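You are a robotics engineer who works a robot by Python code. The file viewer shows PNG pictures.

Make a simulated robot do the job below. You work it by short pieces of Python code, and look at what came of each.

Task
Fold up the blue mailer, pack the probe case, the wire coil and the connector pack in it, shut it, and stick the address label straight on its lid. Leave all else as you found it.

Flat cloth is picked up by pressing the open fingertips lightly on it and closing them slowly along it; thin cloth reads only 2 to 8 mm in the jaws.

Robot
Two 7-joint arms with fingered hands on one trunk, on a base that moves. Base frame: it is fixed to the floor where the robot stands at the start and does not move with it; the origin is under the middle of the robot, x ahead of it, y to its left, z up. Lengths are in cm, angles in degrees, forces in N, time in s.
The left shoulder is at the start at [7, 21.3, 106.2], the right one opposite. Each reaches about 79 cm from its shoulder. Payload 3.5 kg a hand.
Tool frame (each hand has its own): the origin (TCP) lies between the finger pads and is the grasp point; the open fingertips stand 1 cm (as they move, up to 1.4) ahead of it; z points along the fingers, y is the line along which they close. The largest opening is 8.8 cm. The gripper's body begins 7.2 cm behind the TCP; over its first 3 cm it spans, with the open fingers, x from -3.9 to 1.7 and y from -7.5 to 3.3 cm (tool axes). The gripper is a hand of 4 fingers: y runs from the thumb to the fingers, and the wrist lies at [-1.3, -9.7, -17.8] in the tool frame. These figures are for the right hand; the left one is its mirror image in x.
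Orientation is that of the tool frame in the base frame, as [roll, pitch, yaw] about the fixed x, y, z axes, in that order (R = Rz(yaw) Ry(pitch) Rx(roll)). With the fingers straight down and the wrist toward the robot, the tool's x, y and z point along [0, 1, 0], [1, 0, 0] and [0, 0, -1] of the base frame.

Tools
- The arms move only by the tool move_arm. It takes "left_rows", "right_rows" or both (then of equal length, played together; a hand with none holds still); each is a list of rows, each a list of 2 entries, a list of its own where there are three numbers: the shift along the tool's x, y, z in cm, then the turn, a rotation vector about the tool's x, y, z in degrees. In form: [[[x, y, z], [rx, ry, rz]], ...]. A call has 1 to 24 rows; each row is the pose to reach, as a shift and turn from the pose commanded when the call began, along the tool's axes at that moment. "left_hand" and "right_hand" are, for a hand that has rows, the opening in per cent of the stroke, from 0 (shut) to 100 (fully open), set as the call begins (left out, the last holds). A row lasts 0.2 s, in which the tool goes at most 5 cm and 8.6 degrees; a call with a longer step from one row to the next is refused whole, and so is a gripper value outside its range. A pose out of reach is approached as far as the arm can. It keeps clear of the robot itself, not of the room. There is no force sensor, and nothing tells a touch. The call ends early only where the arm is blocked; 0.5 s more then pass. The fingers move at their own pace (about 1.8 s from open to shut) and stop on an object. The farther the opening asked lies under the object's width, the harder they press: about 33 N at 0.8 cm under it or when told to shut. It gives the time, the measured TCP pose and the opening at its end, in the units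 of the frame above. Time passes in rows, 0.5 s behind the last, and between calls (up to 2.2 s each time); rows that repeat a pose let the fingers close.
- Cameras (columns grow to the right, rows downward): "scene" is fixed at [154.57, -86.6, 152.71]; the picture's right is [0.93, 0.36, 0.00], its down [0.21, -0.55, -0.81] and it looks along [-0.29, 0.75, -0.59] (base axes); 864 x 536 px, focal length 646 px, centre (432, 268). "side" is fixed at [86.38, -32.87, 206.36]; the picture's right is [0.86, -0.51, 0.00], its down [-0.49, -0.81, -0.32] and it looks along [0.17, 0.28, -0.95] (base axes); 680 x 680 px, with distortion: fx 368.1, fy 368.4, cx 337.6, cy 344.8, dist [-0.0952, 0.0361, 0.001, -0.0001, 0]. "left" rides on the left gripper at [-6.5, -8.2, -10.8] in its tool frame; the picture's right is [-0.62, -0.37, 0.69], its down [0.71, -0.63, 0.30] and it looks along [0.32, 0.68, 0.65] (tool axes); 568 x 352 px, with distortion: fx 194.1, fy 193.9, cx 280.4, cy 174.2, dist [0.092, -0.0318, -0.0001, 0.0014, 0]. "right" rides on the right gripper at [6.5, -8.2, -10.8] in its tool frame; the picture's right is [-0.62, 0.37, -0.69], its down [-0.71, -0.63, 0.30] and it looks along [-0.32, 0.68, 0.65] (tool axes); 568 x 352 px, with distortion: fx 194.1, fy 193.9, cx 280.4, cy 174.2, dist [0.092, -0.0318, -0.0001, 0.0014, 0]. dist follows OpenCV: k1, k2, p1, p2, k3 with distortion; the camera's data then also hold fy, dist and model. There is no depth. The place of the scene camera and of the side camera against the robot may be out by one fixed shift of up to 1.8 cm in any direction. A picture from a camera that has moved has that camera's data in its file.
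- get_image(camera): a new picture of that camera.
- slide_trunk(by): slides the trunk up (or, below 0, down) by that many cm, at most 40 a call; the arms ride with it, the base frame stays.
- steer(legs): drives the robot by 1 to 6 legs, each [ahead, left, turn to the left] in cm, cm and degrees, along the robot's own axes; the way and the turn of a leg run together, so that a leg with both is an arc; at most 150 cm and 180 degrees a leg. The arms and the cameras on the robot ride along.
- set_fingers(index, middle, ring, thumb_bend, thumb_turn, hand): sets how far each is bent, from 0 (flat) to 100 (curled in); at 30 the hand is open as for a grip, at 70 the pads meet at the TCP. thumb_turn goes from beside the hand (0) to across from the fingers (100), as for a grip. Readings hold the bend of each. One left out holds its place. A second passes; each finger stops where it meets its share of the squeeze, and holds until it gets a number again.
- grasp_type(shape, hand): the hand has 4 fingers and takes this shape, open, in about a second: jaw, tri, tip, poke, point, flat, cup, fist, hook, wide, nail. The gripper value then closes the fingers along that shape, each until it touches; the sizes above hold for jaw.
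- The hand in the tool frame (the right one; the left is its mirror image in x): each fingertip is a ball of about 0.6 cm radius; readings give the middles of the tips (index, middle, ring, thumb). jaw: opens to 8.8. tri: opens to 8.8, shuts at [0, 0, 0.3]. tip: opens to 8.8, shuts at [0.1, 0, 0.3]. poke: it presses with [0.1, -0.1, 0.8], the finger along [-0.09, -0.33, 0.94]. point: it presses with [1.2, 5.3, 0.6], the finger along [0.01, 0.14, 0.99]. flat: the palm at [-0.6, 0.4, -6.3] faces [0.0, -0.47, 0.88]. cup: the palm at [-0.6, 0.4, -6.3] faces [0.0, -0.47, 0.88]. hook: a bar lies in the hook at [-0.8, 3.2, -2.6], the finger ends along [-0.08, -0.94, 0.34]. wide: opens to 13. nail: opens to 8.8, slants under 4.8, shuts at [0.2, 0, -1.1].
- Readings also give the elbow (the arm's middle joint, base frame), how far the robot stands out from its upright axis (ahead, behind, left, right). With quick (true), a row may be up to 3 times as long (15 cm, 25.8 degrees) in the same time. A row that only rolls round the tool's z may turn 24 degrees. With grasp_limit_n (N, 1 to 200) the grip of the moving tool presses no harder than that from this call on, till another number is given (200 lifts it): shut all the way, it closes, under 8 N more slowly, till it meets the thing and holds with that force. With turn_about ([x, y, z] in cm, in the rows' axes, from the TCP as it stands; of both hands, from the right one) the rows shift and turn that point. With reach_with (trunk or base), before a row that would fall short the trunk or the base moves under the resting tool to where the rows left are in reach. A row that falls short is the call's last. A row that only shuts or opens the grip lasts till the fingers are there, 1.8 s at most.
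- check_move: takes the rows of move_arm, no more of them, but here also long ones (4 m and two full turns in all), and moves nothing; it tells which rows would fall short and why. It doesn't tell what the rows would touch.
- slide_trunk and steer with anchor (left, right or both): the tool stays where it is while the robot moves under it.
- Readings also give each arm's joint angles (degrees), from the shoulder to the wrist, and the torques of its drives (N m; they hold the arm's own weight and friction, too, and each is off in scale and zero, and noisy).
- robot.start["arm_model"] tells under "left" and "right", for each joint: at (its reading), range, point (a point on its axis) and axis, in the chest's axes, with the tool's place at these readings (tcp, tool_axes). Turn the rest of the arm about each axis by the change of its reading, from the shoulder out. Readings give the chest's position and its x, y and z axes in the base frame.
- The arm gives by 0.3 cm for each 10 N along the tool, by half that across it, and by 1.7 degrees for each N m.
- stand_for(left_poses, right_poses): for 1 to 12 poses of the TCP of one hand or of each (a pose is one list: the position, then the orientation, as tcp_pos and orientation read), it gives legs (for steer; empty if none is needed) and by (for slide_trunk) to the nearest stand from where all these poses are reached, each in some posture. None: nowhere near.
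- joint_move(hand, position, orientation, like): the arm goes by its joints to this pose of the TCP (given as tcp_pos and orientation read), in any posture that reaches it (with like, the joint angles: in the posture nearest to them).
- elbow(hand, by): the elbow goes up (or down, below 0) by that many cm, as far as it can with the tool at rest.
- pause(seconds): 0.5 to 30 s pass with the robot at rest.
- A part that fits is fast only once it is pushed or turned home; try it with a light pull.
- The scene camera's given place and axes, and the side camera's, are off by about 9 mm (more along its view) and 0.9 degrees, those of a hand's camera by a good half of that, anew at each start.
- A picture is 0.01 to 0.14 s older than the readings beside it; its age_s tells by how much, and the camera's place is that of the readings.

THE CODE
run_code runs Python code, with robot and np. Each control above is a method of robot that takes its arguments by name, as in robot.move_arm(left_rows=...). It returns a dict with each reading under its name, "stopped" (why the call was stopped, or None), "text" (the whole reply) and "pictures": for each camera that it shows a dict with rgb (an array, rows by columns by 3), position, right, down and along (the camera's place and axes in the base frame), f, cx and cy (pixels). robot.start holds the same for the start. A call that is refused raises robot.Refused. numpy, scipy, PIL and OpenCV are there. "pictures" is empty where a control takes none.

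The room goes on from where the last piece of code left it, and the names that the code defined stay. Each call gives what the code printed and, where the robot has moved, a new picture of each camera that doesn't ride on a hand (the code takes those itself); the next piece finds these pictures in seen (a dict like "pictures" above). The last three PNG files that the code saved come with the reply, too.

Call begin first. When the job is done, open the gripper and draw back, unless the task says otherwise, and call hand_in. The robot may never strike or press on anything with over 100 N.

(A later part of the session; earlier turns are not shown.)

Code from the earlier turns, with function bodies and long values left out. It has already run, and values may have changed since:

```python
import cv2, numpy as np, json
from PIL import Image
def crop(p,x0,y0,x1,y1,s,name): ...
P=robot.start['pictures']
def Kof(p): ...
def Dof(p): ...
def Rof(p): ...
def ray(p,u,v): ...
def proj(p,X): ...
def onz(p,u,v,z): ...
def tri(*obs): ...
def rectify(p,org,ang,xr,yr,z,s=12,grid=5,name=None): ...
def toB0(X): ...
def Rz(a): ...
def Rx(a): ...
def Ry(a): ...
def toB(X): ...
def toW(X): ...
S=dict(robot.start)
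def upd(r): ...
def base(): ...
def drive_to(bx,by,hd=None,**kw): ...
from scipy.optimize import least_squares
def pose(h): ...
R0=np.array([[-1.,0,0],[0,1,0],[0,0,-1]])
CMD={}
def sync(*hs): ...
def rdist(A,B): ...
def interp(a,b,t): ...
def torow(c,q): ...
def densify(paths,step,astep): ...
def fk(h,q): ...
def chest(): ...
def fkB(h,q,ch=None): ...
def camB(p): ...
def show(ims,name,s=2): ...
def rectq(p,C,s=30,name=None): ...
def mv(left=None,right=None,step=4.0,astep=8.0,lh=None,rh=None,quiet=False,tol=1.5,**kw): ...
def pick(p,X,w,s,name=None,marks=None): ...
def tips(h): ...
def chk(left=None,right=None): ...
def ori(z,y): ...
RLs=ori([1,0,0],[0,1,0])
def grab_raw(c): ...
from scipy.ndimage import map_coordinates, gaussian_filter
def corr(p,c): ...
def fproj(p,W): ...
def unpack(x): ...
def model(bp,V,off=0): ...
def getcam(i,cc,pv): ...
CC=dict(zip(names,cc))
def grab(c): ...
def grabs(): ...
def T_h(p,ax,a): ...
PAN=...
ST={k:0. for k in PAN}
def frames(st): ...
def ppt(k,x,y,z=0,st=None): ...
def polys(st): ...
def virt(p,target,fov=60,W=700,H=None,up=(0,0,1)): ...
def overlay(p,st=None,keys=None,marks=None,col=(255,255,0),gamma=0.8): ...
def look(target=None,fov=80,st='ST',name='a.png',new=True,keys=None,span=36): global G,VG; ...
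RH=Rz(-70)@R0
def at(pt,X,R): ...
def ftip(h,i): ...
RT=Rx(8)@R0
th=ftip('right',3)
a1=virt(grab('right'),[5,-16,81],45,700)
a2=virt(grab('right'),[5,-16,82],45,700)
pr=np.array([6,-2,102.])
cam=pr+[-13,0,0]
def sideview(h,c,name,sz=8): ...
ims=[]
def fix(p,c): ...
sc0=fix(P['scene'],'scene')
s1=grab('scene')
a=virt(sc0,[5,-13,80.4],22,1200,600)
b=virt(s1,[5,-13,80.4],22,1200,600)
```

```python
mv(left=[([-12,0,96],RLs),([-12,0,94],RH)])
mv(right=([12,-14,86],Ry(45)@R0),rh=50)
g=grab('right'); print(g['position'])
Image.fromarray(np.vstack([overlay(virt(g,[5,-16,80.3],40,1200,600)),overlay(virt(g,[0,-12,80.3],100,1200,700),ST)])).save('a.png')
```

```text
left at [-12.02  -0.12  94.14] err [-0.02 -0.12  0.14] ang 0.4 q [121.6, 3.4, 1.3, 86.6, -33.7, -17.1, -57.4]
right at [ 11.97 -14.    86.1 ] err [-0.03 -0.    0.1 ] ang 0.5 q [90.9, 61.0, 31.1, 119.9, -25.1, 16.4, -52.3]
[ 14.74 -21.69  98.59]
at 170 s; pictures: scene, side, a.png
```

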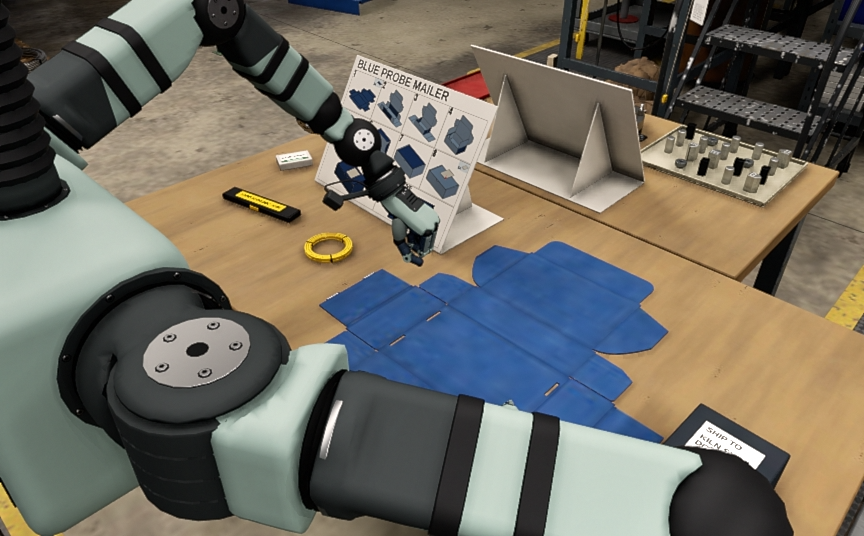

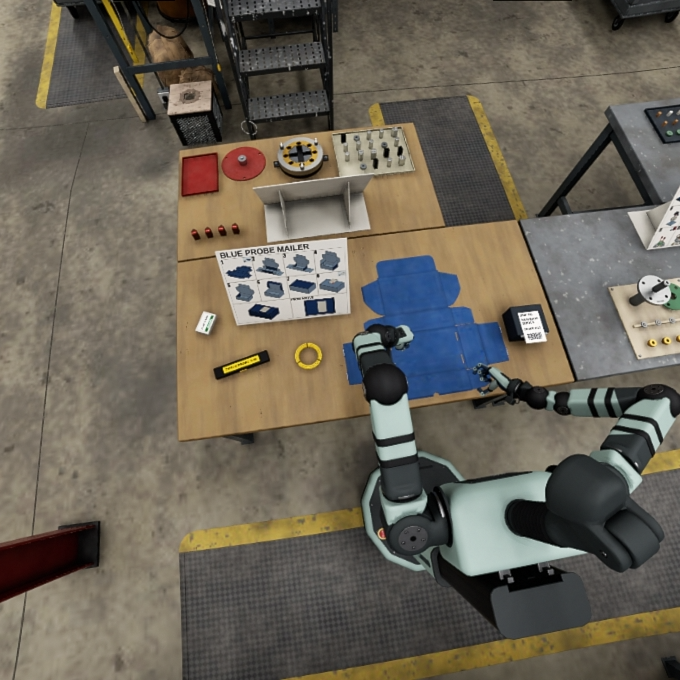

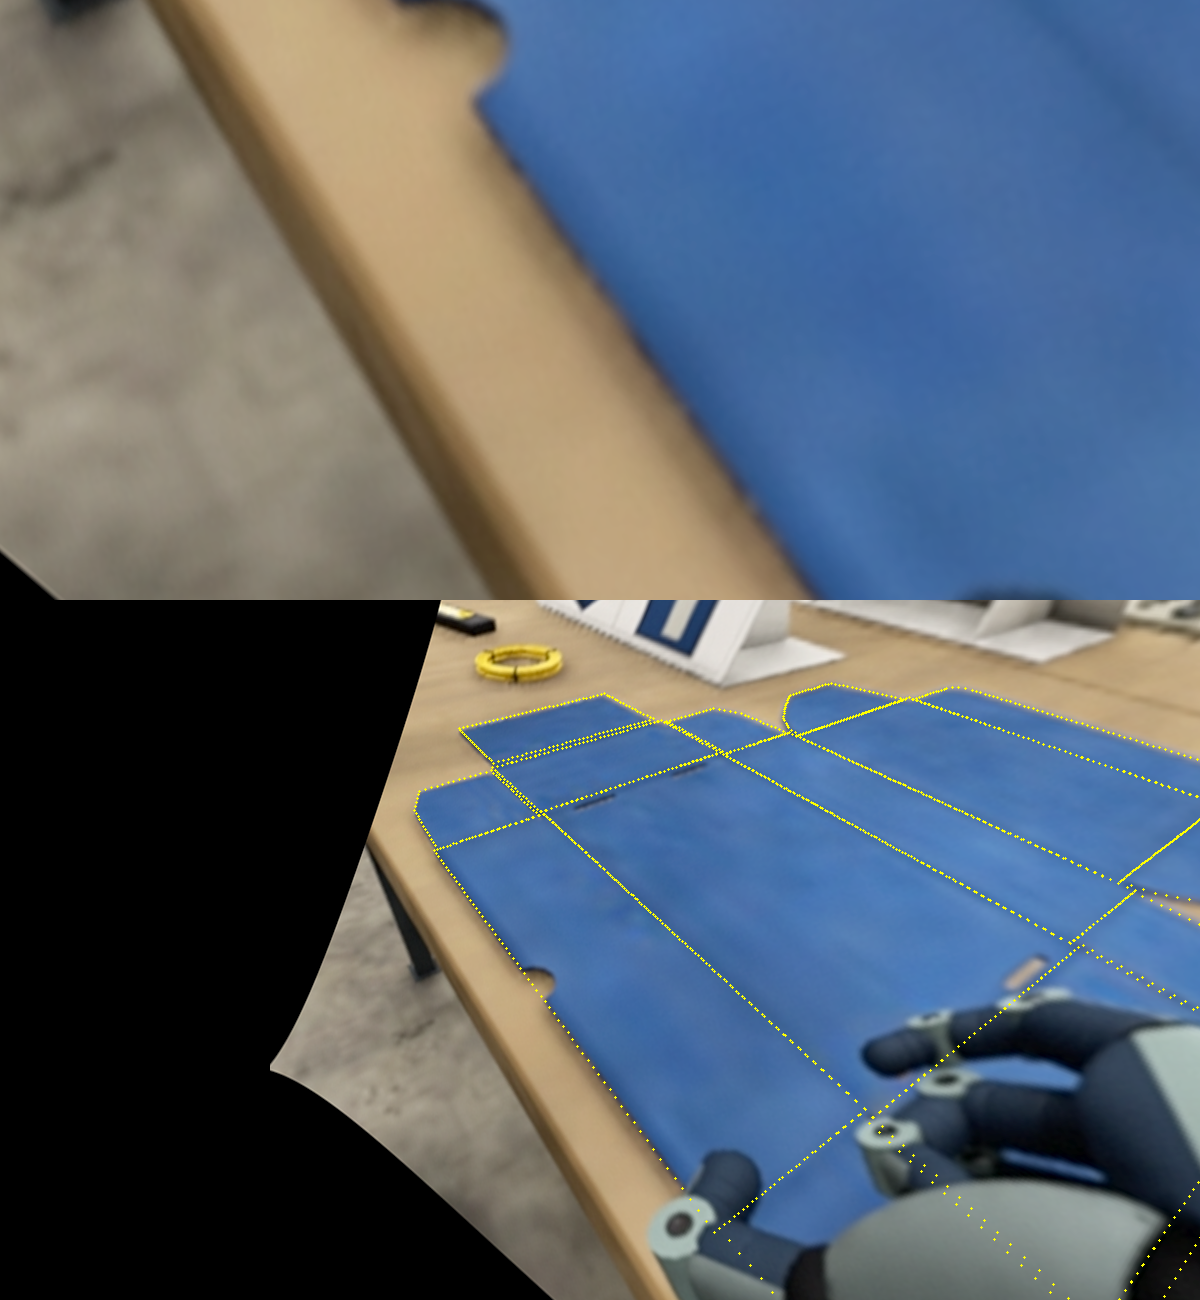

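```python
upd(robot.grasp_type(shape='jaw',hand='left'))
RT=Rx(-3)@R0
mv(left=([-5,2,84],RH),right=([6,-14,86],RT),rh=50)
upd(robot.set_fingers(index=95,hand='right'));upd(robot.pause(seconds=.5)); print(S['right_fingertips'])
th=ftip('right',3)
mv(left=[([-5,2,81.3],RH),([-5,2,80.45],RH)],step=1)
mv(right=[at(th,[5,-17.2,82],RT),at(th,[5,-17.2,81],RT)],step=1.5)
ims=[]
for y,z in ((-17.2,80.7),(-17.2,80.4),(-16.6,80.4),(-16.2,80.4),(-15.8,80.4),(-15.5,80.4),(-15.5,80.9),(-15.5,81.4),(-15.4,82.0)):
    mv(right=at(th,[5,y,z],RT),quiet=True); print(y,z,tips('right')[3],ftip('right',3),pose('left')[0],S['right_joint torques'])
    ims.append(overlay(virt(grab('right'),[4,-16,80.8],34,470)))
Image.fromarray(np.vstack([np.hstack(ims[i:i+3]) for i in (0,3,6)])).save('a.png')
```

```text
left at [-5.33  1.92 83.98] err [-0.33 -0.08 -0.02] ang 0.2 q [100.8, -4.9, 4.6, 64.9, -30.3, -14.5, -52.5]
right at [  5.95 -13.97  86.12] err [-0.05  0.03  0.12] ang 0.2 q [104.3, 11.2, 47.0, 123.3, 59.2, 42.8, 18.4]
[[0.45, -0.97, -4.09], [-0.72, -0.28, -4.02], [-2.11, -0.61, -4.71], [0.04, -2.95, -1.12]]
left at [-5.28  2.3  81.14] err [-0.28  0.3   0.69] ang 1.0 q [93.8, -4.4, 4.7, 57.0, -30.9, -15.7, -53.0]
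right at [  5.05 -14.31  79.82] err [0.01 0.   0.09] ang 0.3 q [92.8, 8.7, 43.8, 112.6, 52.5, 49.0, 11.2]
-17.2 80.7 [  4.94 -17.07  80.83] [ 0.04 -2.95 -1.12] [-5.25  2.35 81.11] [12.52, 1.53, 4.56, 0.75, -0.02, 0.58, 0.11]
-17.2 80.4 [  5.1  -17.19  80.66] [ 0.04 -2.95 -1.12] [-5.27  2.3  81.16] [10.66, 1.79, 3.26, 0.21, 0.01, 0.14, -0.01]
-16.6 80.4 [  4.97 -16.73  80.72] [ 0.04 -2.95 -1.12] [-5.24  2.28 81.15] [11.6, 2.28, 3.18, -0.91, -0.12, 0.47, 0.08]
-16.2 80.4 [  4.92 -16.18  80.77] [ 0.04 -2.95 -1.12] [-5.26  2.33 81.17] [11.88, 2.52, 3.49, -1.17, -0.08, 0.64, 0.12]
-15.8 80.4 [  5.08 -15.98  80.78] [-0.01 -3.01 -1.09] [-5.23  2.31 81.15] [12.77, 3.08, 2.99, -1.78, 0.04, 1.07, 0.11]
-15.5 80.4 [  5.08 -15.87  80.74] [-0.01 -3.1  -1.06] [-5.27  2.36 81.16] [13.12, 3.31, 3.64, -2.72, -0.15, 1.28, 0.18]
-15.5 80.9 [  5.1  -15.8   80.93] [-0.01 -3.1  -1.06] [-5.12  2.56 81.2 ] [14.07, 1.63, 5.22, -1.21, -0.2, 1.38, 0.24]
-15.5 81.4 [  5.05 -15.52  81.52] [ 0.02 -2.93 -1.12] [-5.15  2.58 81.23] [12.75, 2.12, 4.43, 0.04, 0.02, 0.49, 0.17]
-15.4 82.0 [  5.1  -15.41  81.99] [ 0.02 -2.93 -1.12] [-5.13  2.57 81.21] [12.0, 1.33, 4.72, -0.35, -0.08, 0.53, 0.11]
at 184 s; pictures: scene, side, a.png
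```

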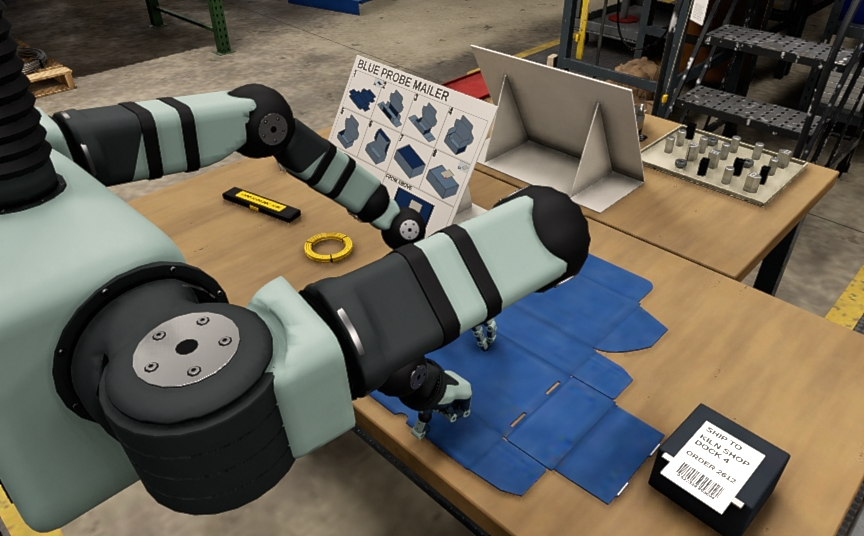

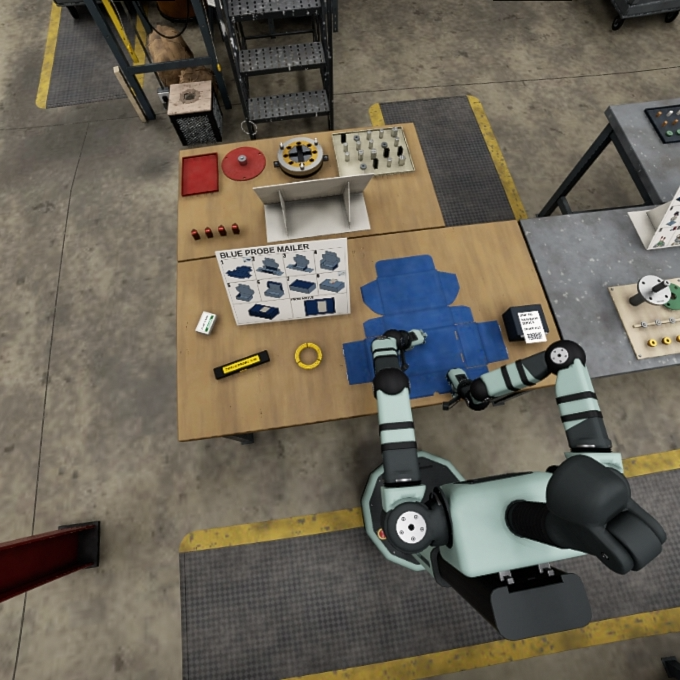

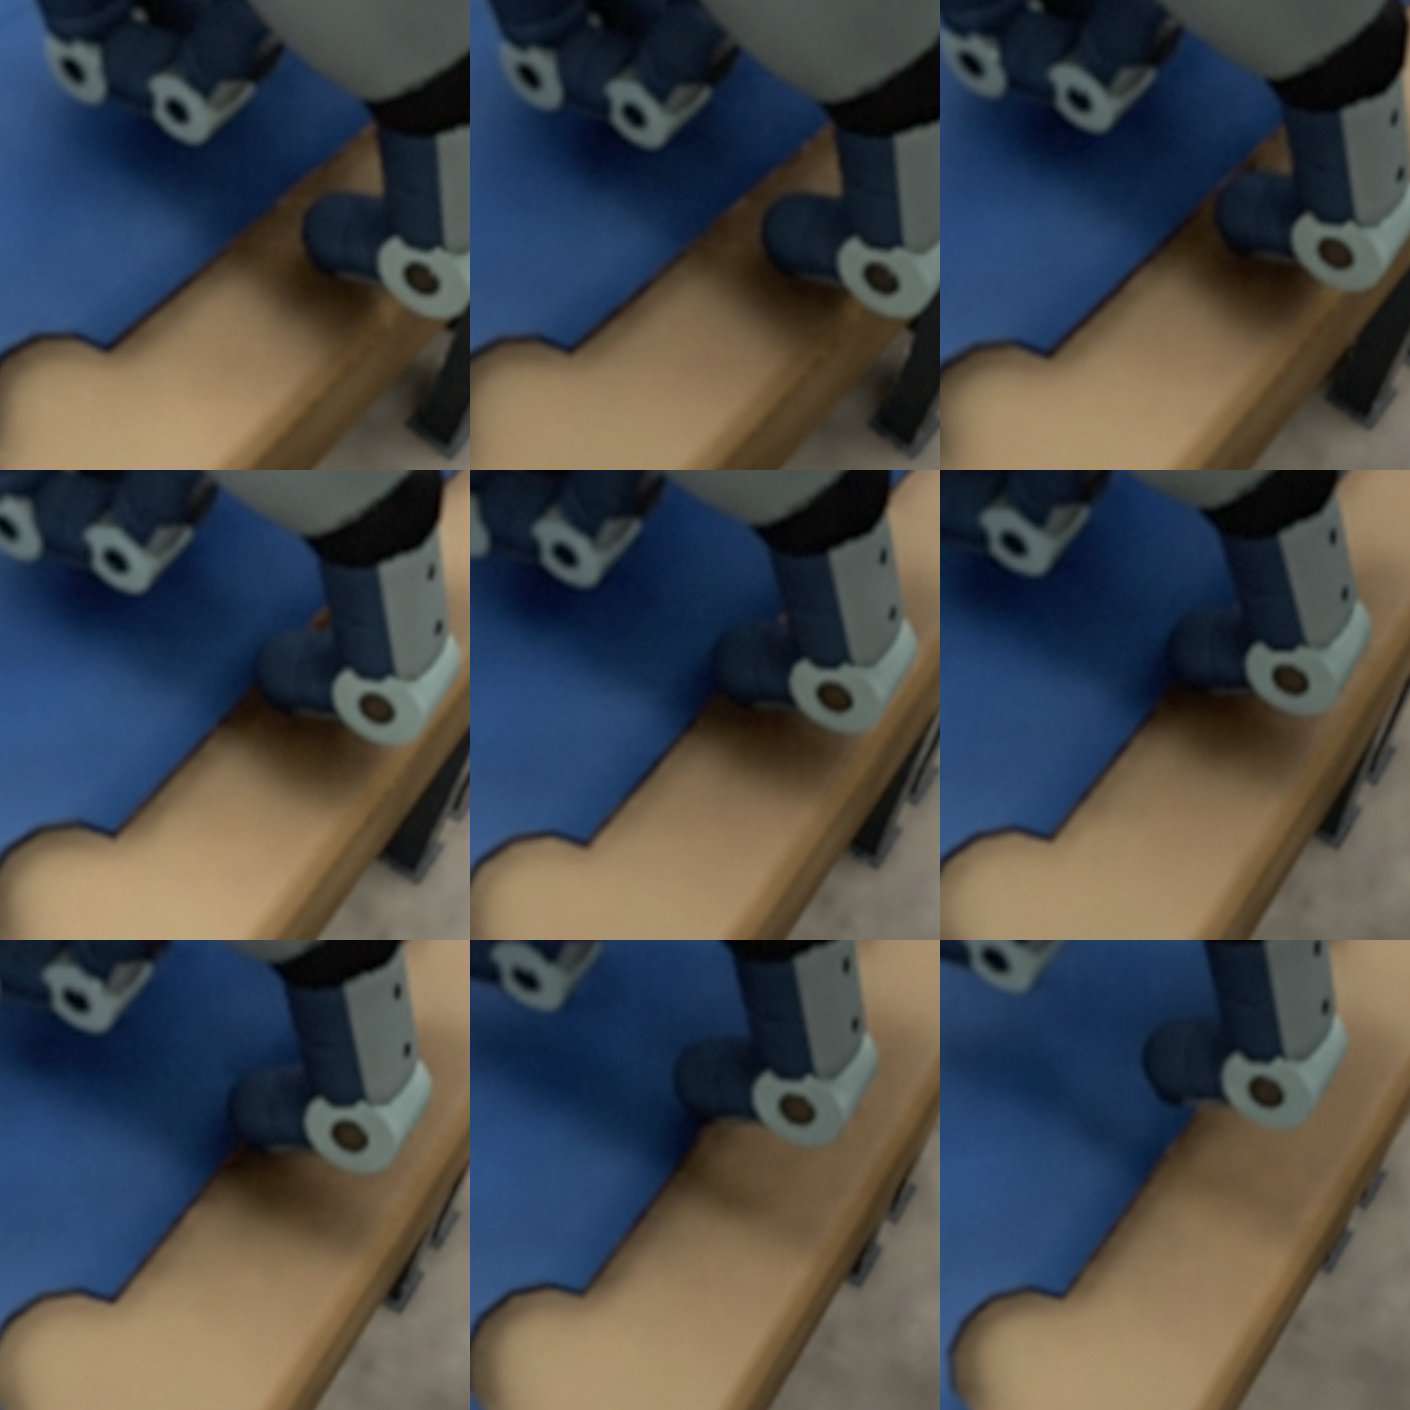

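```python
mv(right=([10,-16,90],R0))
mv(left=([-5,2,80.85],RH))
mv(left=([-5,-4.3,80.85],RH),step=0.8)
def edge_obs(g,st,keys,W,step=0.6):
    # blue-to-nonblue edges along free outline
    im=g['rgb'].astype(float); H,Wd=im.shape[:2]; F=frames(st); out=[]; ts=np.arange(-W,W+.01,.25)
    for k in keys:
        poly=np.array(PAN[k][3]); cen=poly.mean(0)
        for a,b in zip(poly,np.roll(poly,-1,0)):
            L=np.linalg.norm(b-a)
            if L<1.2: continue
            d=(b-a)/L; n=np.array([d[1],-d[0]]); n*=np.sign(n@((a+b)/2-cen))
            q=a+np.arange(0.5,L-0.4,step)[:,None]*d
            f=lambda q:fproj(g,(np.c_[q,np.zeros(len(q)),np.ones(len(q))]@F[k].T)[:,:3])
            u=f(q);ut=f(q+0.2*d)-u;un=f(q+0.2*n)-u
            for j in range(len(q)):
                if not(np.isfinite(u[j]+ut[j]+un[j]).all() and W<u[j,0]<Wd-W and W<u[j,1]<H-W): continue
                nn=np.array([ut[j,1],-ut[j,0]]);nn/=np.linalg.norm(nn)+1e-9;nn*=np.sign(nn@un[j])
                pts=(u[j]+ts[:,None]*nn)[:,::-1].T; rr=map_coordinates(im[...,0],pts,order=1); bb=map_coordinates(im[...,2],pts,order=1)
                e=(rr-bb)/(rr+bb+20)
                if e[0]<-0.25 and bb[0]>55 and e[-1]>0.03 and rr[-1]>70:
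                    gg=rr-(rr[0]+rr[-1])/2; kk=np.where((gg[:-1]<0)&(gg[1:]>=0))[0]
                    if len(kk)==1: kk=kk[0]; out.append((k,q[j],u[j]+nn*(ts[kk]+.25*gg[kk]/(gg[kk]-gg[kk+1])),nn))
    return out
def fit(vars_,keys=None,cams=None,Ws=(10,6,4,3),G_=None,apply=True):
    st=dict(ST); keys=keys or list(PAN); gs=[(G_ or G)[c] for c in (cams or (G_ or G))]
    x0=np.array([st.get(v,0) for v in vars_]); sg=np.array([3. if v in('x','y','z') else 20. for v in vars_]); x=x0.copy()
    for W in Ws:
        st.update(zip(vars_,x)); O=[]
        for g in gs:
            o=edge_obs(g,st,keys,W)
            for k in set(a[0] for a in o):
                oo=[a for a in o if a[0]==k]; O.append((g,k,np.array([[*a[1],0,1] for a in oo]),np.array([a[2] for a in oo]),np.array([a[3] for a in oo])))
        def res(x):
            st.update(zip(vars_,x));F=frames(st)
            return np.concatenate([np.nan_to_num(((fproj(g,(q@F[k].T)[:,:3])-u)*n).sum(1)) for g,k,q,u,n in O]+[(x-x0)/sg])
        sol=least_squares(res,x,loss='soft_l1',f_scale=0.7); x=sol.x
    st.update(zip(vars_,x)); cnt={}
    for g,k,q,u,n in O: cnt[k]=cnt.get(k,0)+len(q)
    print('fit',{v:round(float(a),2) for v,a in zip(vars_,x)},'rms %.2f'%np.sqrt(np.mean(sol.fun**2)),cnt)
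    if apply: ST.update(st)
ST['y']=-6; G=grabs(); fit(['x','y','th']); look(new=False)
```

```text
right at [ 10.07 -16.03  90.09] err [ 0.07 -0.03  0.09] ang 0.5 q [111.6, 16.4, 43.8, 136.0, 62.1, 47.4, 24.6]
left at [-5.22  2.51 81.26] err [-0.22  0.51  0.41] ang 0.6 q [94.0, -4.4, 4.6, 57.4, -30.5, -15.2, -52.9]
left at [-5.16 -3.97 81.16] err [-0.16  0.33  0.31] ang 0.7 q [102.9, -7.1, 1.8, 80.9, -32.3, -0.1, -57.0]
fit {'x': -0.1, 'y': -7.39, 'th': 0.04} rms 0.86 {'ebL': 5, 'soR': 35, 'siR': 29, 'bottom': 93, 'tuck': 1, 'flR': 2, 'ebR': 5, 'siL': 12, 'soL': 5}
at 188 s; pictures: scene, side, a.png
```

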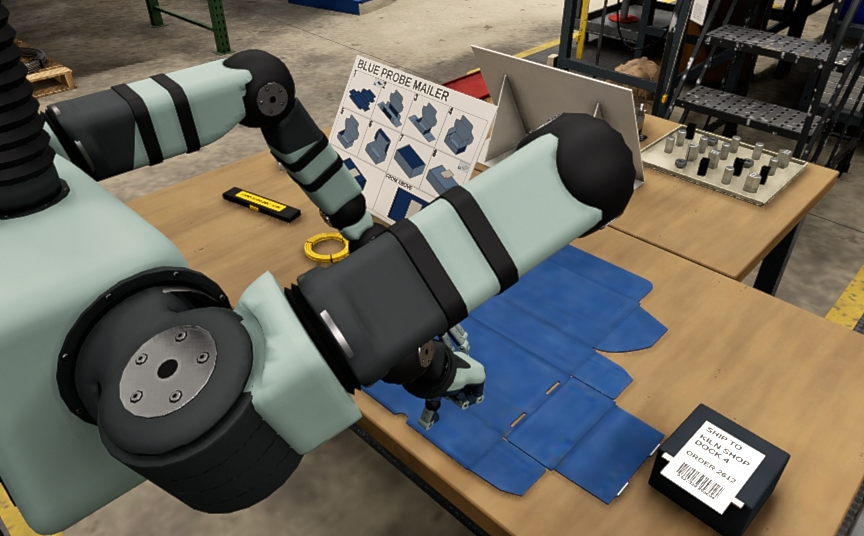

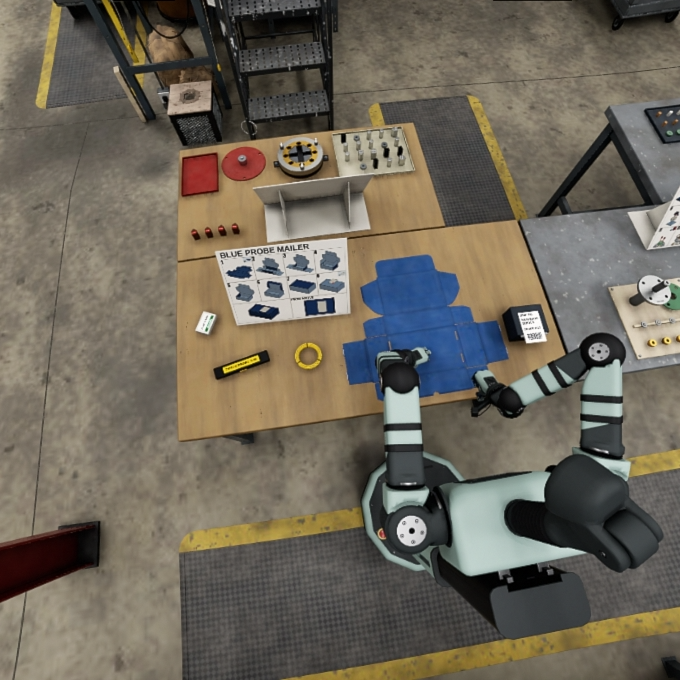

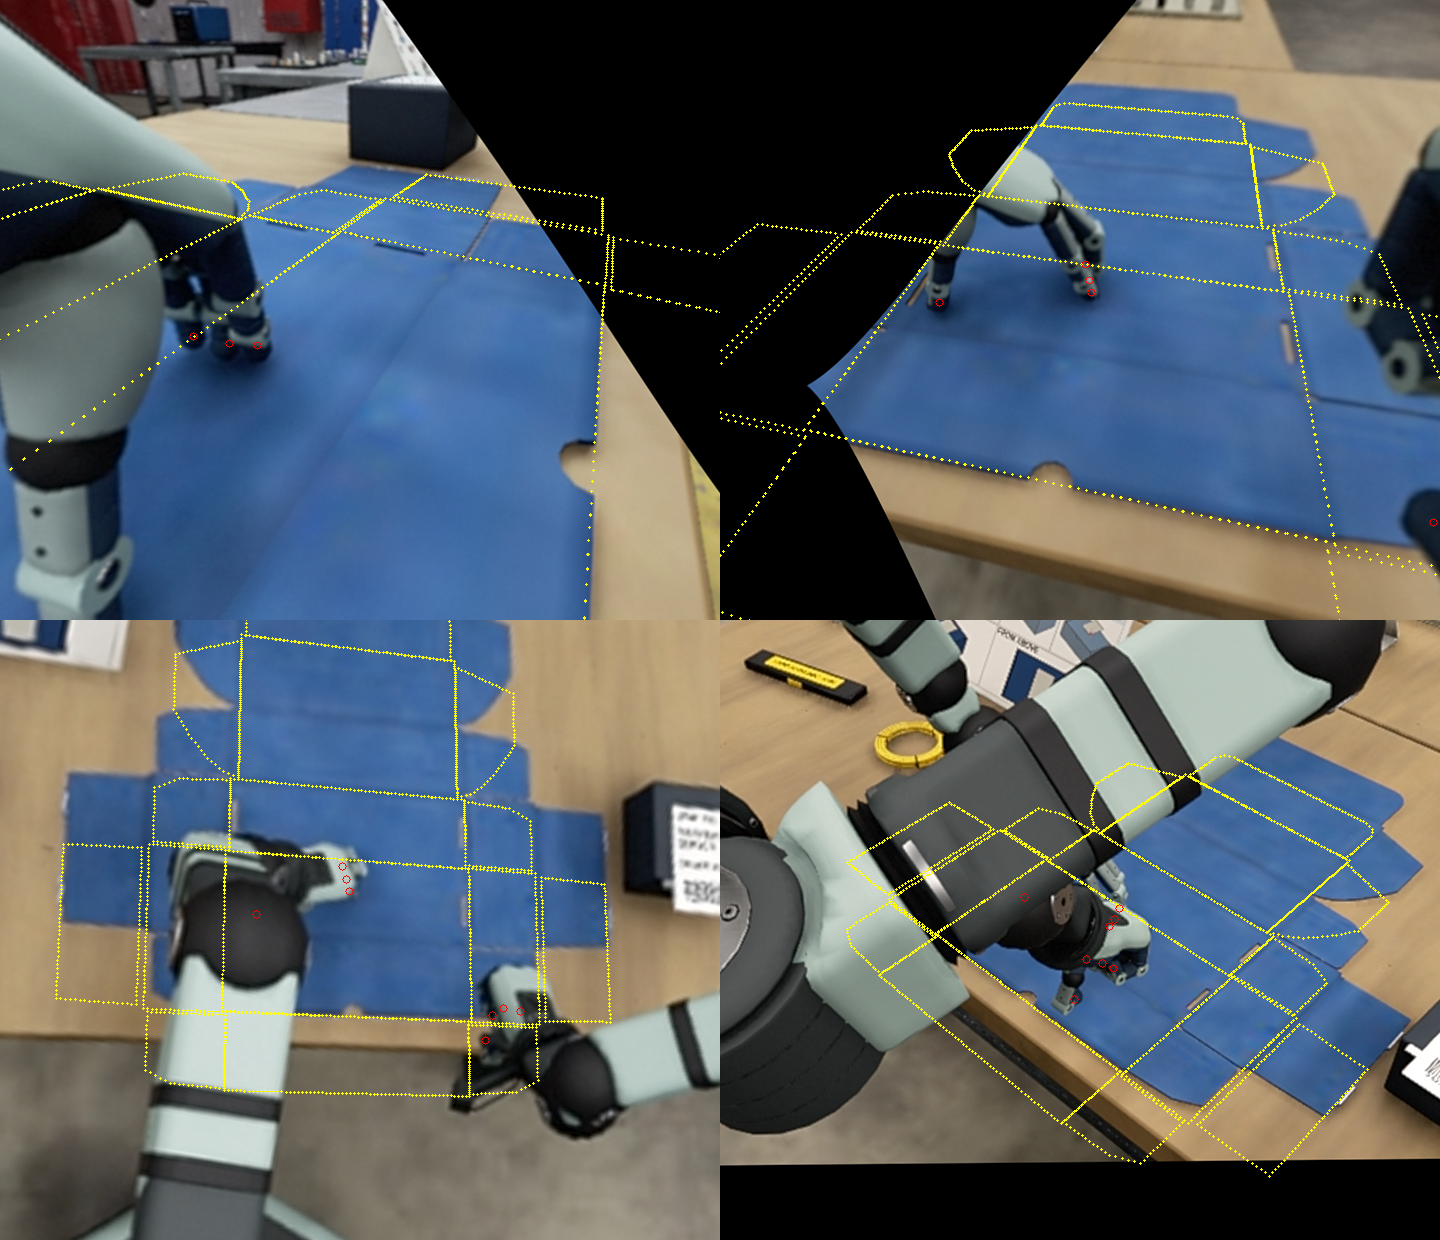

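```python
ST.update(x=0,y=0.4,th=0.5,z=80.3); fit(['x','y','th'])
mv(left=([-10,-6,88],Rz(-25)@R0),right=([10,-8,88],Rz(25)@R0))
upd(robot.grasp_type(shape='flat',hand='left'));upd(robot.grasp_type(shape='flat',hand='right'));upd(robot.pause(seconds=1))
print(S['left_fingertips'],S['right_fingertips'])
fl,fr=ftip('left',1),ftip('right',1); RFl,RFr=Rz(-25)@R0,Rz(25)@R0
mv(left=at(fl,[-7,4,82],RFl),right=at(fr,[7,4,82],RFr),step=2)
for z in (81.2,80.9,80.6,80.3):
    mv(left=at(fl,[-7,4,z],RFl),right=at(fr,[7,4,z],RFr),quiet=True); print(z,tips('left')[:,2],tips('right')[:,2],pose('left')[0]-CMD['left'][0],pose('right')[0]-CMD['right'][0],S['left_bend'],S['right_bend'])
mv(left=at(fl,[-7,-2.5,z],RFl),right=at(fr,[7,-2.5,z],RFr),step=0.8)
look()
```

```text
fit {'x': 0.01, 'y': 0.29, 'th': 0.81} rms 0.49 {'front': 119, 'siR': 120, 'tuck': 135, 'soR': 6, 'efR': 38, 'ebR': 68, 'flR': 90, 'lid': 4, 'siL': 48, 'efL': 11, 'ebL': 19, 'flL': 30, 'soL': 1}
left at [-10.06  -6.23  87.89] err [-0.06 -0.23 -0.11] ang 0.3 q [121.8, -6.0, 11.9, 111.8, -2.3, 27.7, -16.4]
right at [10.07 -8.05 88.18] err [ 0.07 -0.05  0.18] ang 0.3 q [109.4, 35.4, 39.1, 118.3, 20.1, 31.9, -49.3]
[[-1.04, 7.86, -1.82], [0.9, 8.97, -1.56], [2.68, 8.01, -1.69], [-3.36, 4.81, -3.89]] [[0.92, 7.94, -1.72], [-0.97, 8.93, -1.61], [-2.74, 8.23, -1.98], [3.5, 4.67, -3.91]]
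left at [-10.06  -4.53  80.38] err [-0.09 -0.02 -0.06] ang 0.1 q [106.7, -6.7, 9.0, 98.2, -4.5, 29.0, -19.5]
right at [ 9.93 -4.31 80.52] err [0.04 0.19 0.13] ang 0.3 q [96.5, 28.5, 37.1, 100.4, 9.6, 28.1, -55.4]
81.2 [81.49 81.24 81.37 83.55] [81.43 81.39 81.77 83.78] [-0.14  0.07  0.02] [0.06 0.07 0.2 ] [1.0, 0.0, 1.0, 70.0, 0.0] [2.0, 0.0, 0.0, 70.0, 0.0]
80.9 [81.11 80.85 80.98 83.18] [81.09 81.05 81.43 83.44] [-0.07  0.08 -0.05] [0.01 0.04 0.16] [1.0, 0.0, 1.0, 70.0, 0.0] [1.0, 0.0, 0.0, 70.0, 0.0]
80.6 [80.89 80.74 80.78 82.95] [80.82 80.77 81.15 83.16] [-0.01  0.13  0.01] [0.04 0.03 0.17] [1.0, 0.0, 1.0, 70.0, 0.0] [2.0, 0.0, 0.0, 70.0, 0.0]
80.3 [80.69 80.68 80.66 82.72] [80.78 80.74 80.95 82.93] [-0.09  0.13  0.05] [0.18 0.26 0.22] [1.0, 0.0, 0.0, 70.0, 0.0] [0.0, 0.0, 0.0, 70.0, 0.0]
left at [-10.07 -11.03  78.99] err [-0.09 -0.02  0.25] ang 0.4 q [104.3, -7.8, 10.0, 108.8, -3.2, 42.4, -19.1]
right at [  9.98 -10.77  78.89] err [0.08 0.23 0.2 ] ang 0.8 q [93.2, 31.5, 33.9, 110.8, 3.1, 40.0, -60.1]
at 201 s; pictures: scene, side, a.png
```

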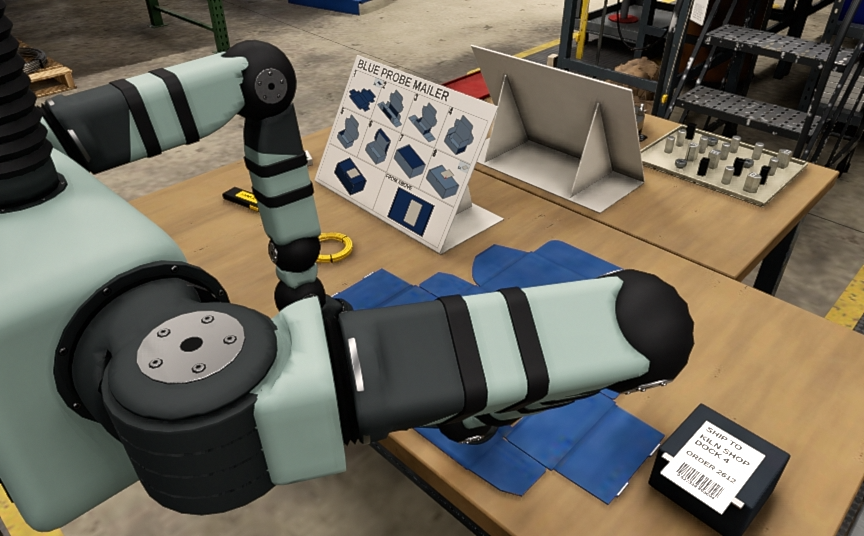

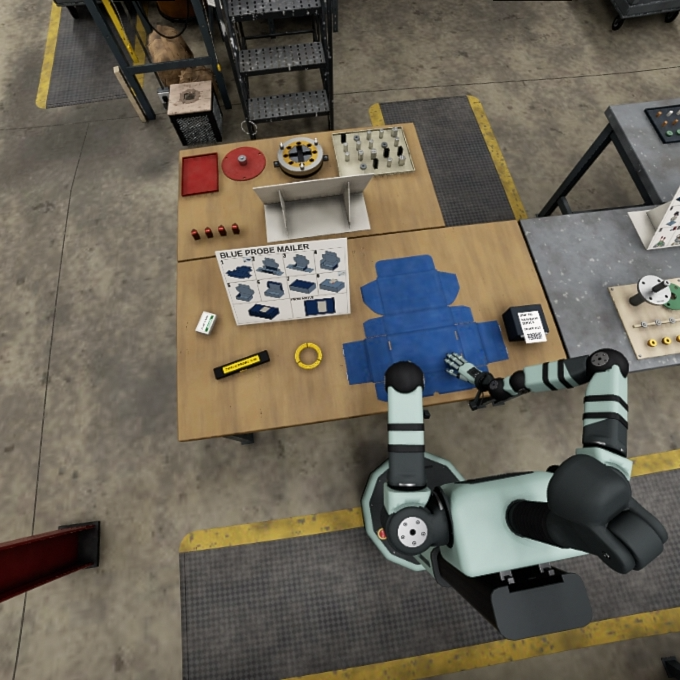

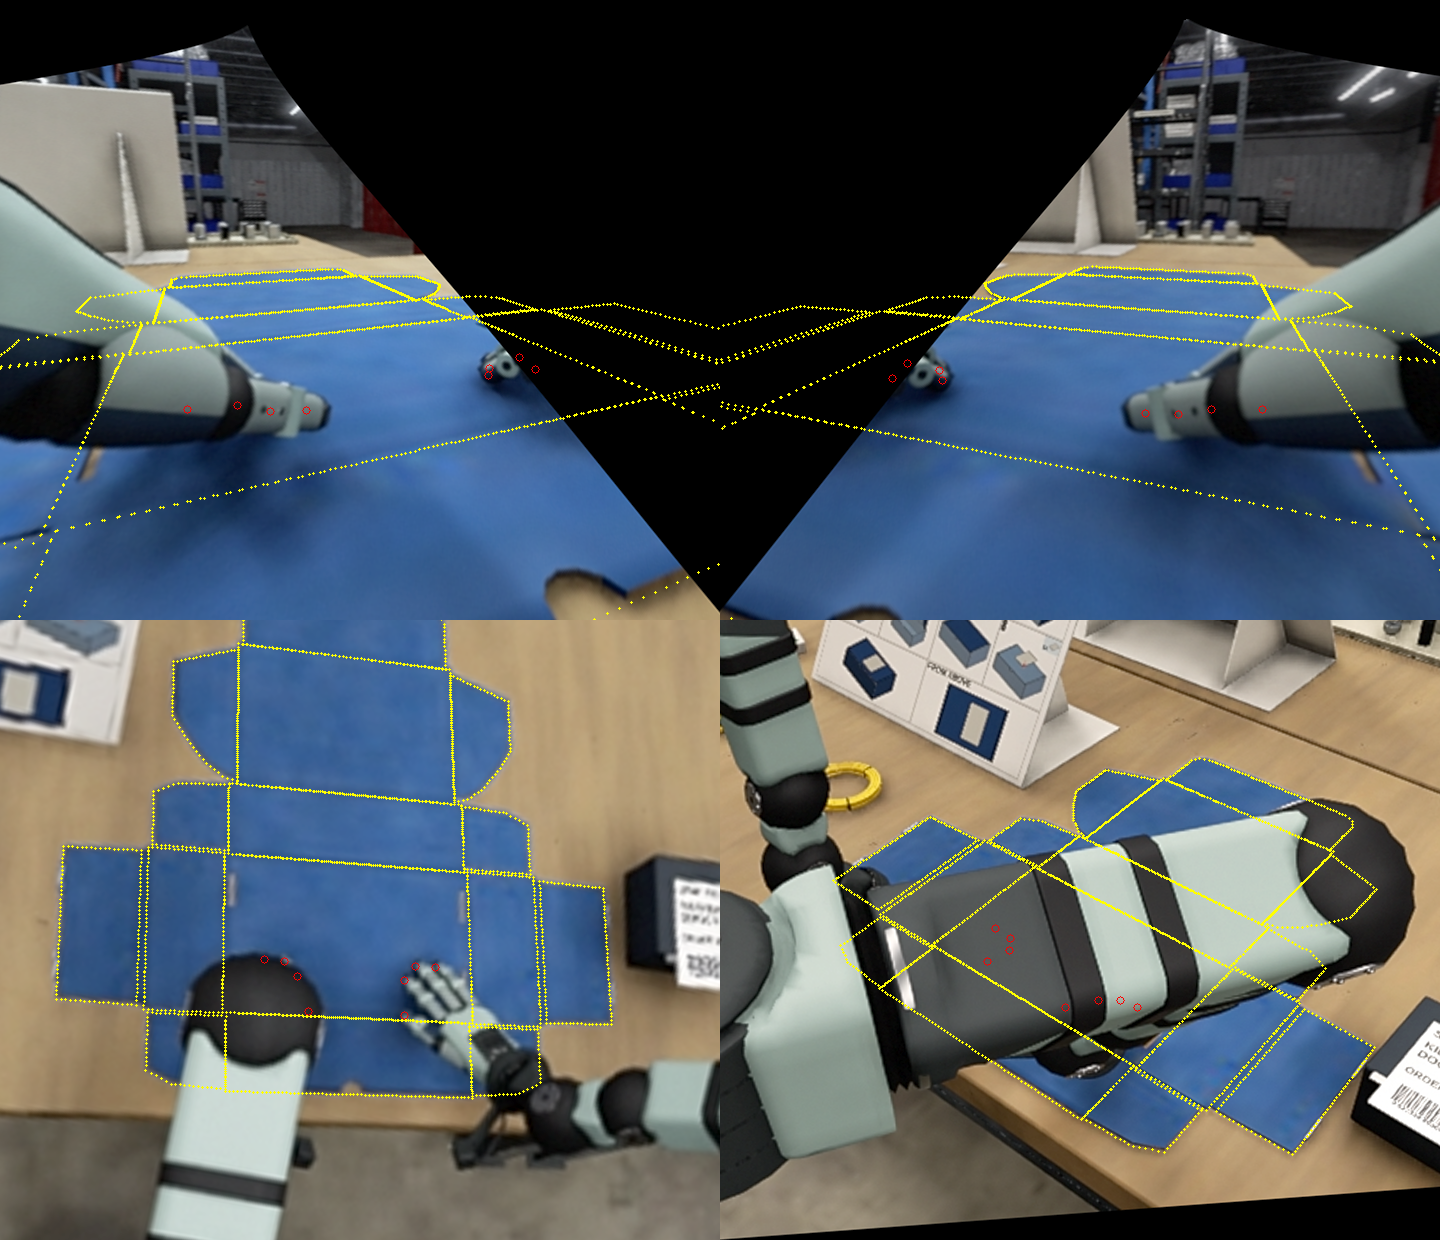

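```python
ST['z']=80.2
fit(['x','y','th','front'])
mv(left=at(fl,[-7,-2.5,82],RFl),right=at(fr,[7,-2.5,82],RFr),step=2,quiet=True)
mv(left=at(fl,[-7,5,82],RFl),right=at(fr,[7,5,82],RFr),step=3,quiet=True)
print(S['left_joint torques'],S['right_joint torques'])
for z in (80.3,79.8,79.4):
    mv(left=at(fl,[-7,5,z],RFl),right=at(fr,[7,5,z],RFr),quiet=True,step=0.6); print(z,tips('left')[:,2],tips('right')[:,2],pose('left')[0]-CMD['left'][0],pose('right')[0]-CMD['right'][0],S['left_joint torques'],S['right_joint torques'])
mv(left=at(fl,[-7,2,z],RFl),right=at(fr,[7,2,z],RFr),step=0.4);print(S['left_joint torques'],S['right_joint torques'])
look()
```

```text
fit {'x': -0.1, 'y': 0.47, 'th': 0.68, 'front': -0.8} rms 0.58 {'siL': 87, 'flR': 62, 'lid': 14, 'efL': 16, 'tuck': 183, 'ebR': 24, 'front': 54, 'siR': 91, 'ebL': 41, 'flL': 87, 'efR': 26, 'soR': 2, 'soL': 2}
[12.63, 0.43, 1.27, -1.27, -0.34, 0.27, 0.0] [13.64, 1.61, 4.49, -0.5, -0.98, 0.42, 0.08]
80.3 [81.   80.81 80.96 82.79] [80.95 80.63 80.88 82.87] [-0.06  0.2   0.14] [ 0.04 -0.    0.17] [12.43, 0.97, 0.89, -1.66, -0.29, -0.01, 0.03] [12.68, 1.33, 4.25, -0.16, -0.79, 0.2, 0.06]
79.8 [80.94 80.78 80.82 82.77] [80.88 80.79 80.95 82.77] [-0.08  0.39  0.58] [0.22 0.37 0.51] [10.63, 0.82, 0.51, -1.06, 0.08, -0.78, -0.03] [12.77, 1.72, 4.02, -0.88, -0.19, 0.34, 0.26]
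79.4 [80.67 80.42 80.7  82.32] [80.91 80.57 80.84 82.61] [-0.13  0.49  0.47] [0.11 0.61 0.71] [9.15, 0.74, 0.19, -0.63, 0.41, -1.01, 0.04] [11.25, 1.97, 2.07, -1.46, 0.51, 0.13, 0.27]
left at [-9.97 -5.82 78.51] err [0.01 0.69 0.67] ang 1.8 q [101.3, -7.1, 8.6, 96.7, -4.6, 34.6, -19.9]
right at [10.42 -5.51 78.52] err [0.53 1.   0.73] ang 2.4 q [90.9, 29.0, 36.2, 98.9, 3.2, 32.5, -59.9]
[5.77, -0.95, 0.93, 3.22, 0.19, -2.42, -0.14] [7.35, 0.35, 1.69, 0.62, 0.68, -0.87, 0.08]
at 208 s; pictures: scene, side, a.png
```

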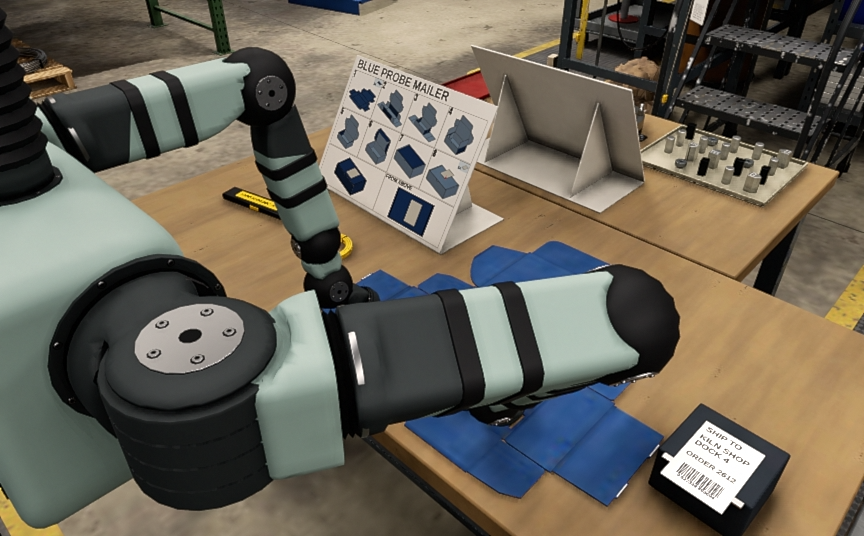

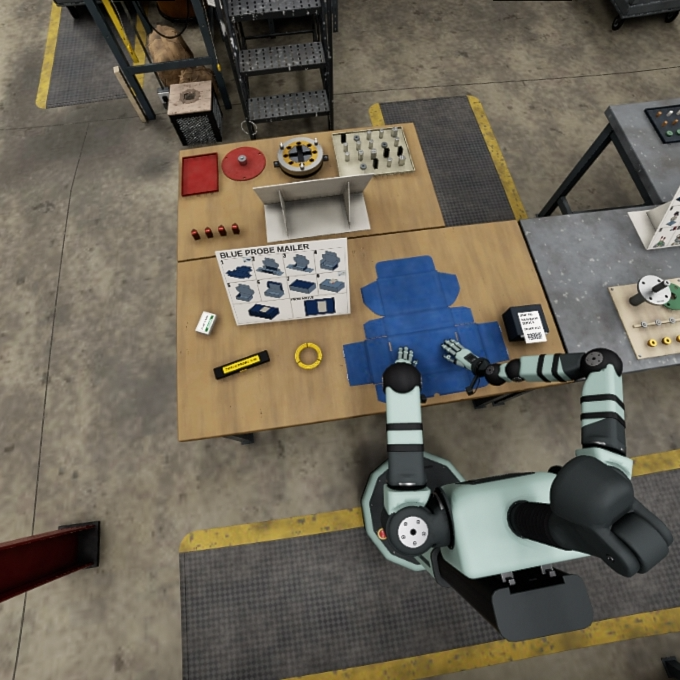

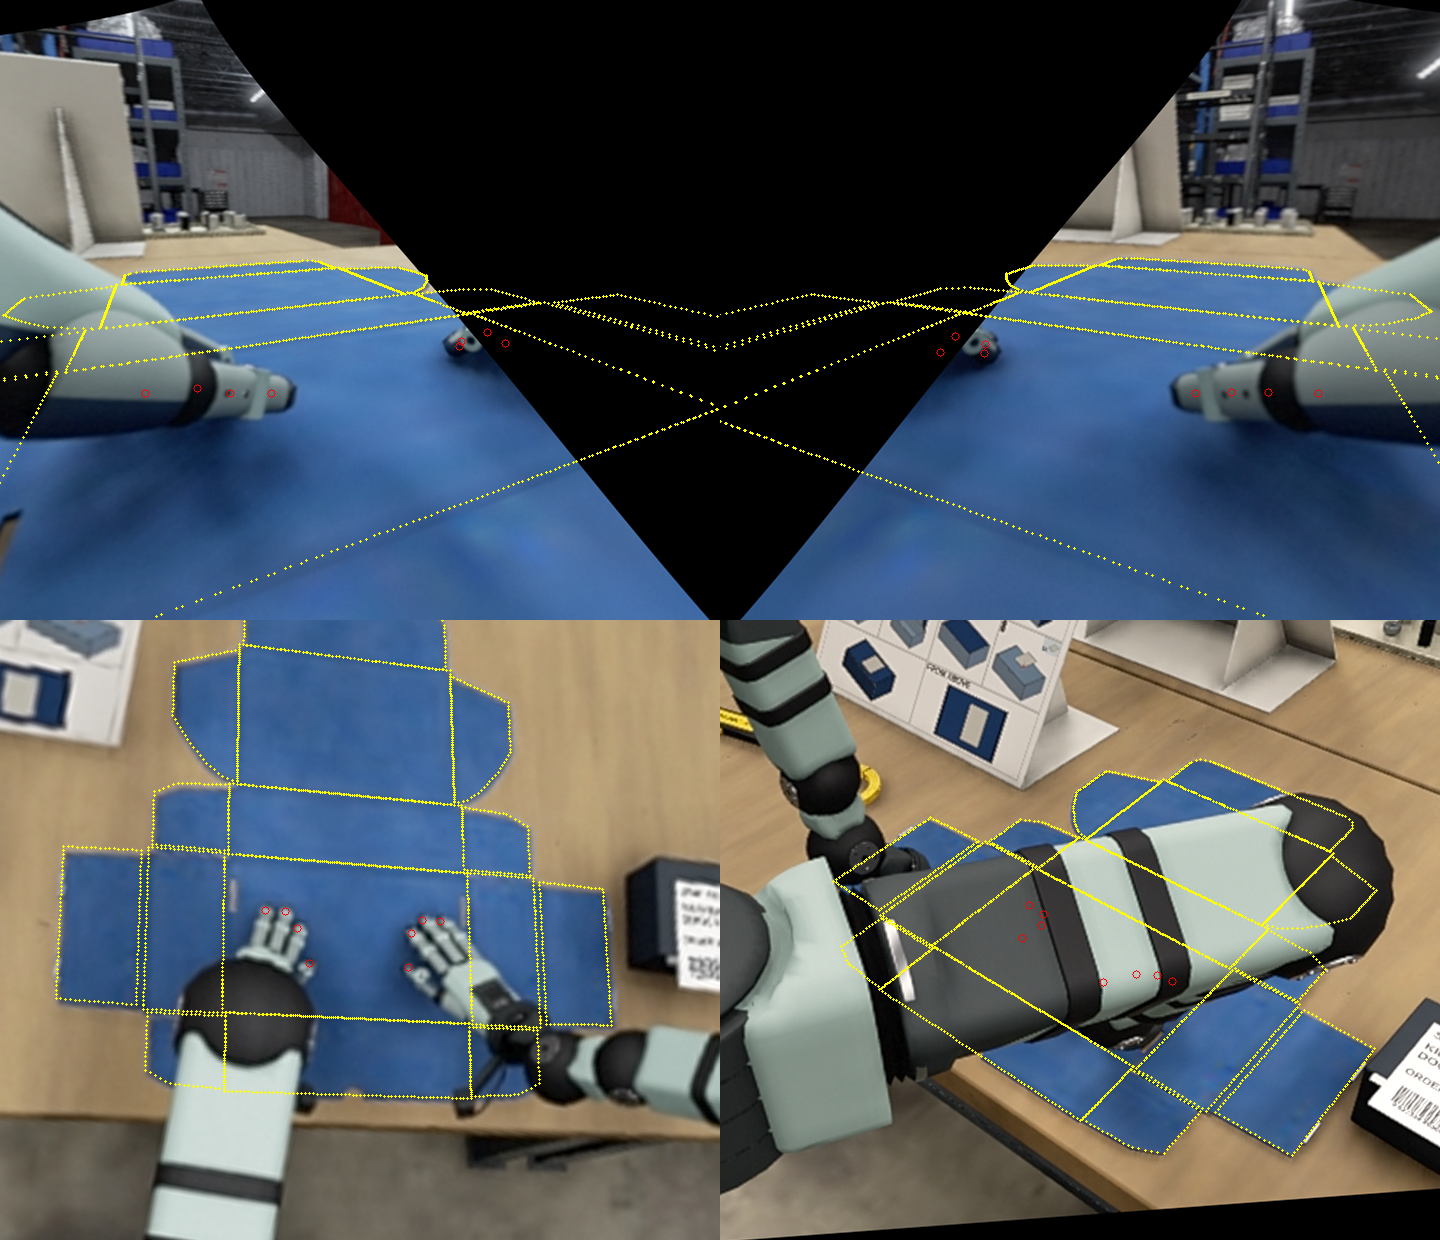

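```python
mv(left=at(fl,[-7,2,86],RFl),right=at(fr,[7,2,86],RFr),step=2,quiet=True)
mv(left=([-22,2,90],R0),right=([22,2,90],R0))
upd(robot.grasp_type(shape='nail',hand='left'));upd(robot.grasp_type(shape='nail',hand='right'))
mv(left=[(None,None)]*6,right=[(None,None)]*6,lh=45,rh=45,quiet=True)
print(S['left_fingertips'],S['right_fingertips'])
G=grabs(); ST['front']=0; fit(['x','y','th'])
il,ir=ftip('left',0),ftip('right',0); RP=Rx(-8)@R0
chk(left=[at(il,[-25,10,81],RP),at(il,[-25,-6,81],RP)],right=[at(ir,[25,10,81],RP),at(ir,[25,-6,81],RP)])
```

```text
left at [-22.16   1.91  90.19] err [-0.16 -0.09  0.19] ang 0.2 q [121.3, 3.9, 5.8, 100.6, 5.6, 18.5, -2.8]
right at [22.15  2.05 90.19] err [0.15 0.05 0.19] ang 0.3 q [111.1, 39.9, 38.6, 98.4, 27.9, 21.2, -37.0]
[[-0.16, 2.64, -1.01], [0.74, -0.32, -3.98], [2.06, -0.56, -4.6], [-0.15, -2.54, -1.08]] [[0.07, 2.66, -0.95], [-0.62, -0.3, -4.06], [-2.13, -0.53, -4.55], [0.07, -2.75, -1.14]]
fit {'x': -0.18, 'y': -0.94, 'th': 0.78} rms 0.46 {'tuck': 111, 'flL': 84, 'siL': 81, 'ebL': 29, 'ebR': 47, 'siR': 91, 'flR': 62, 'front': 56, 'efR': 40, 'lid': 1, 'soR': 1}
every row is in reach
left fingertips at the last pose, as now bent (base frame): [[106.8, -10.8, 81.1], [105.1, -12.7, 84.4], [103.8, -12.4, 85.1], [104.9, -15.6, 81.9]]
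right fingertips at the last pose, as now bent (base frame): [[153.2, -30.1, 81.3], [153.0, -32.7, 84.6], [154.2, -33.4, 85.3], [151.2, -34.9, 82.1]]
at 215 s; pictures: scene, side
```

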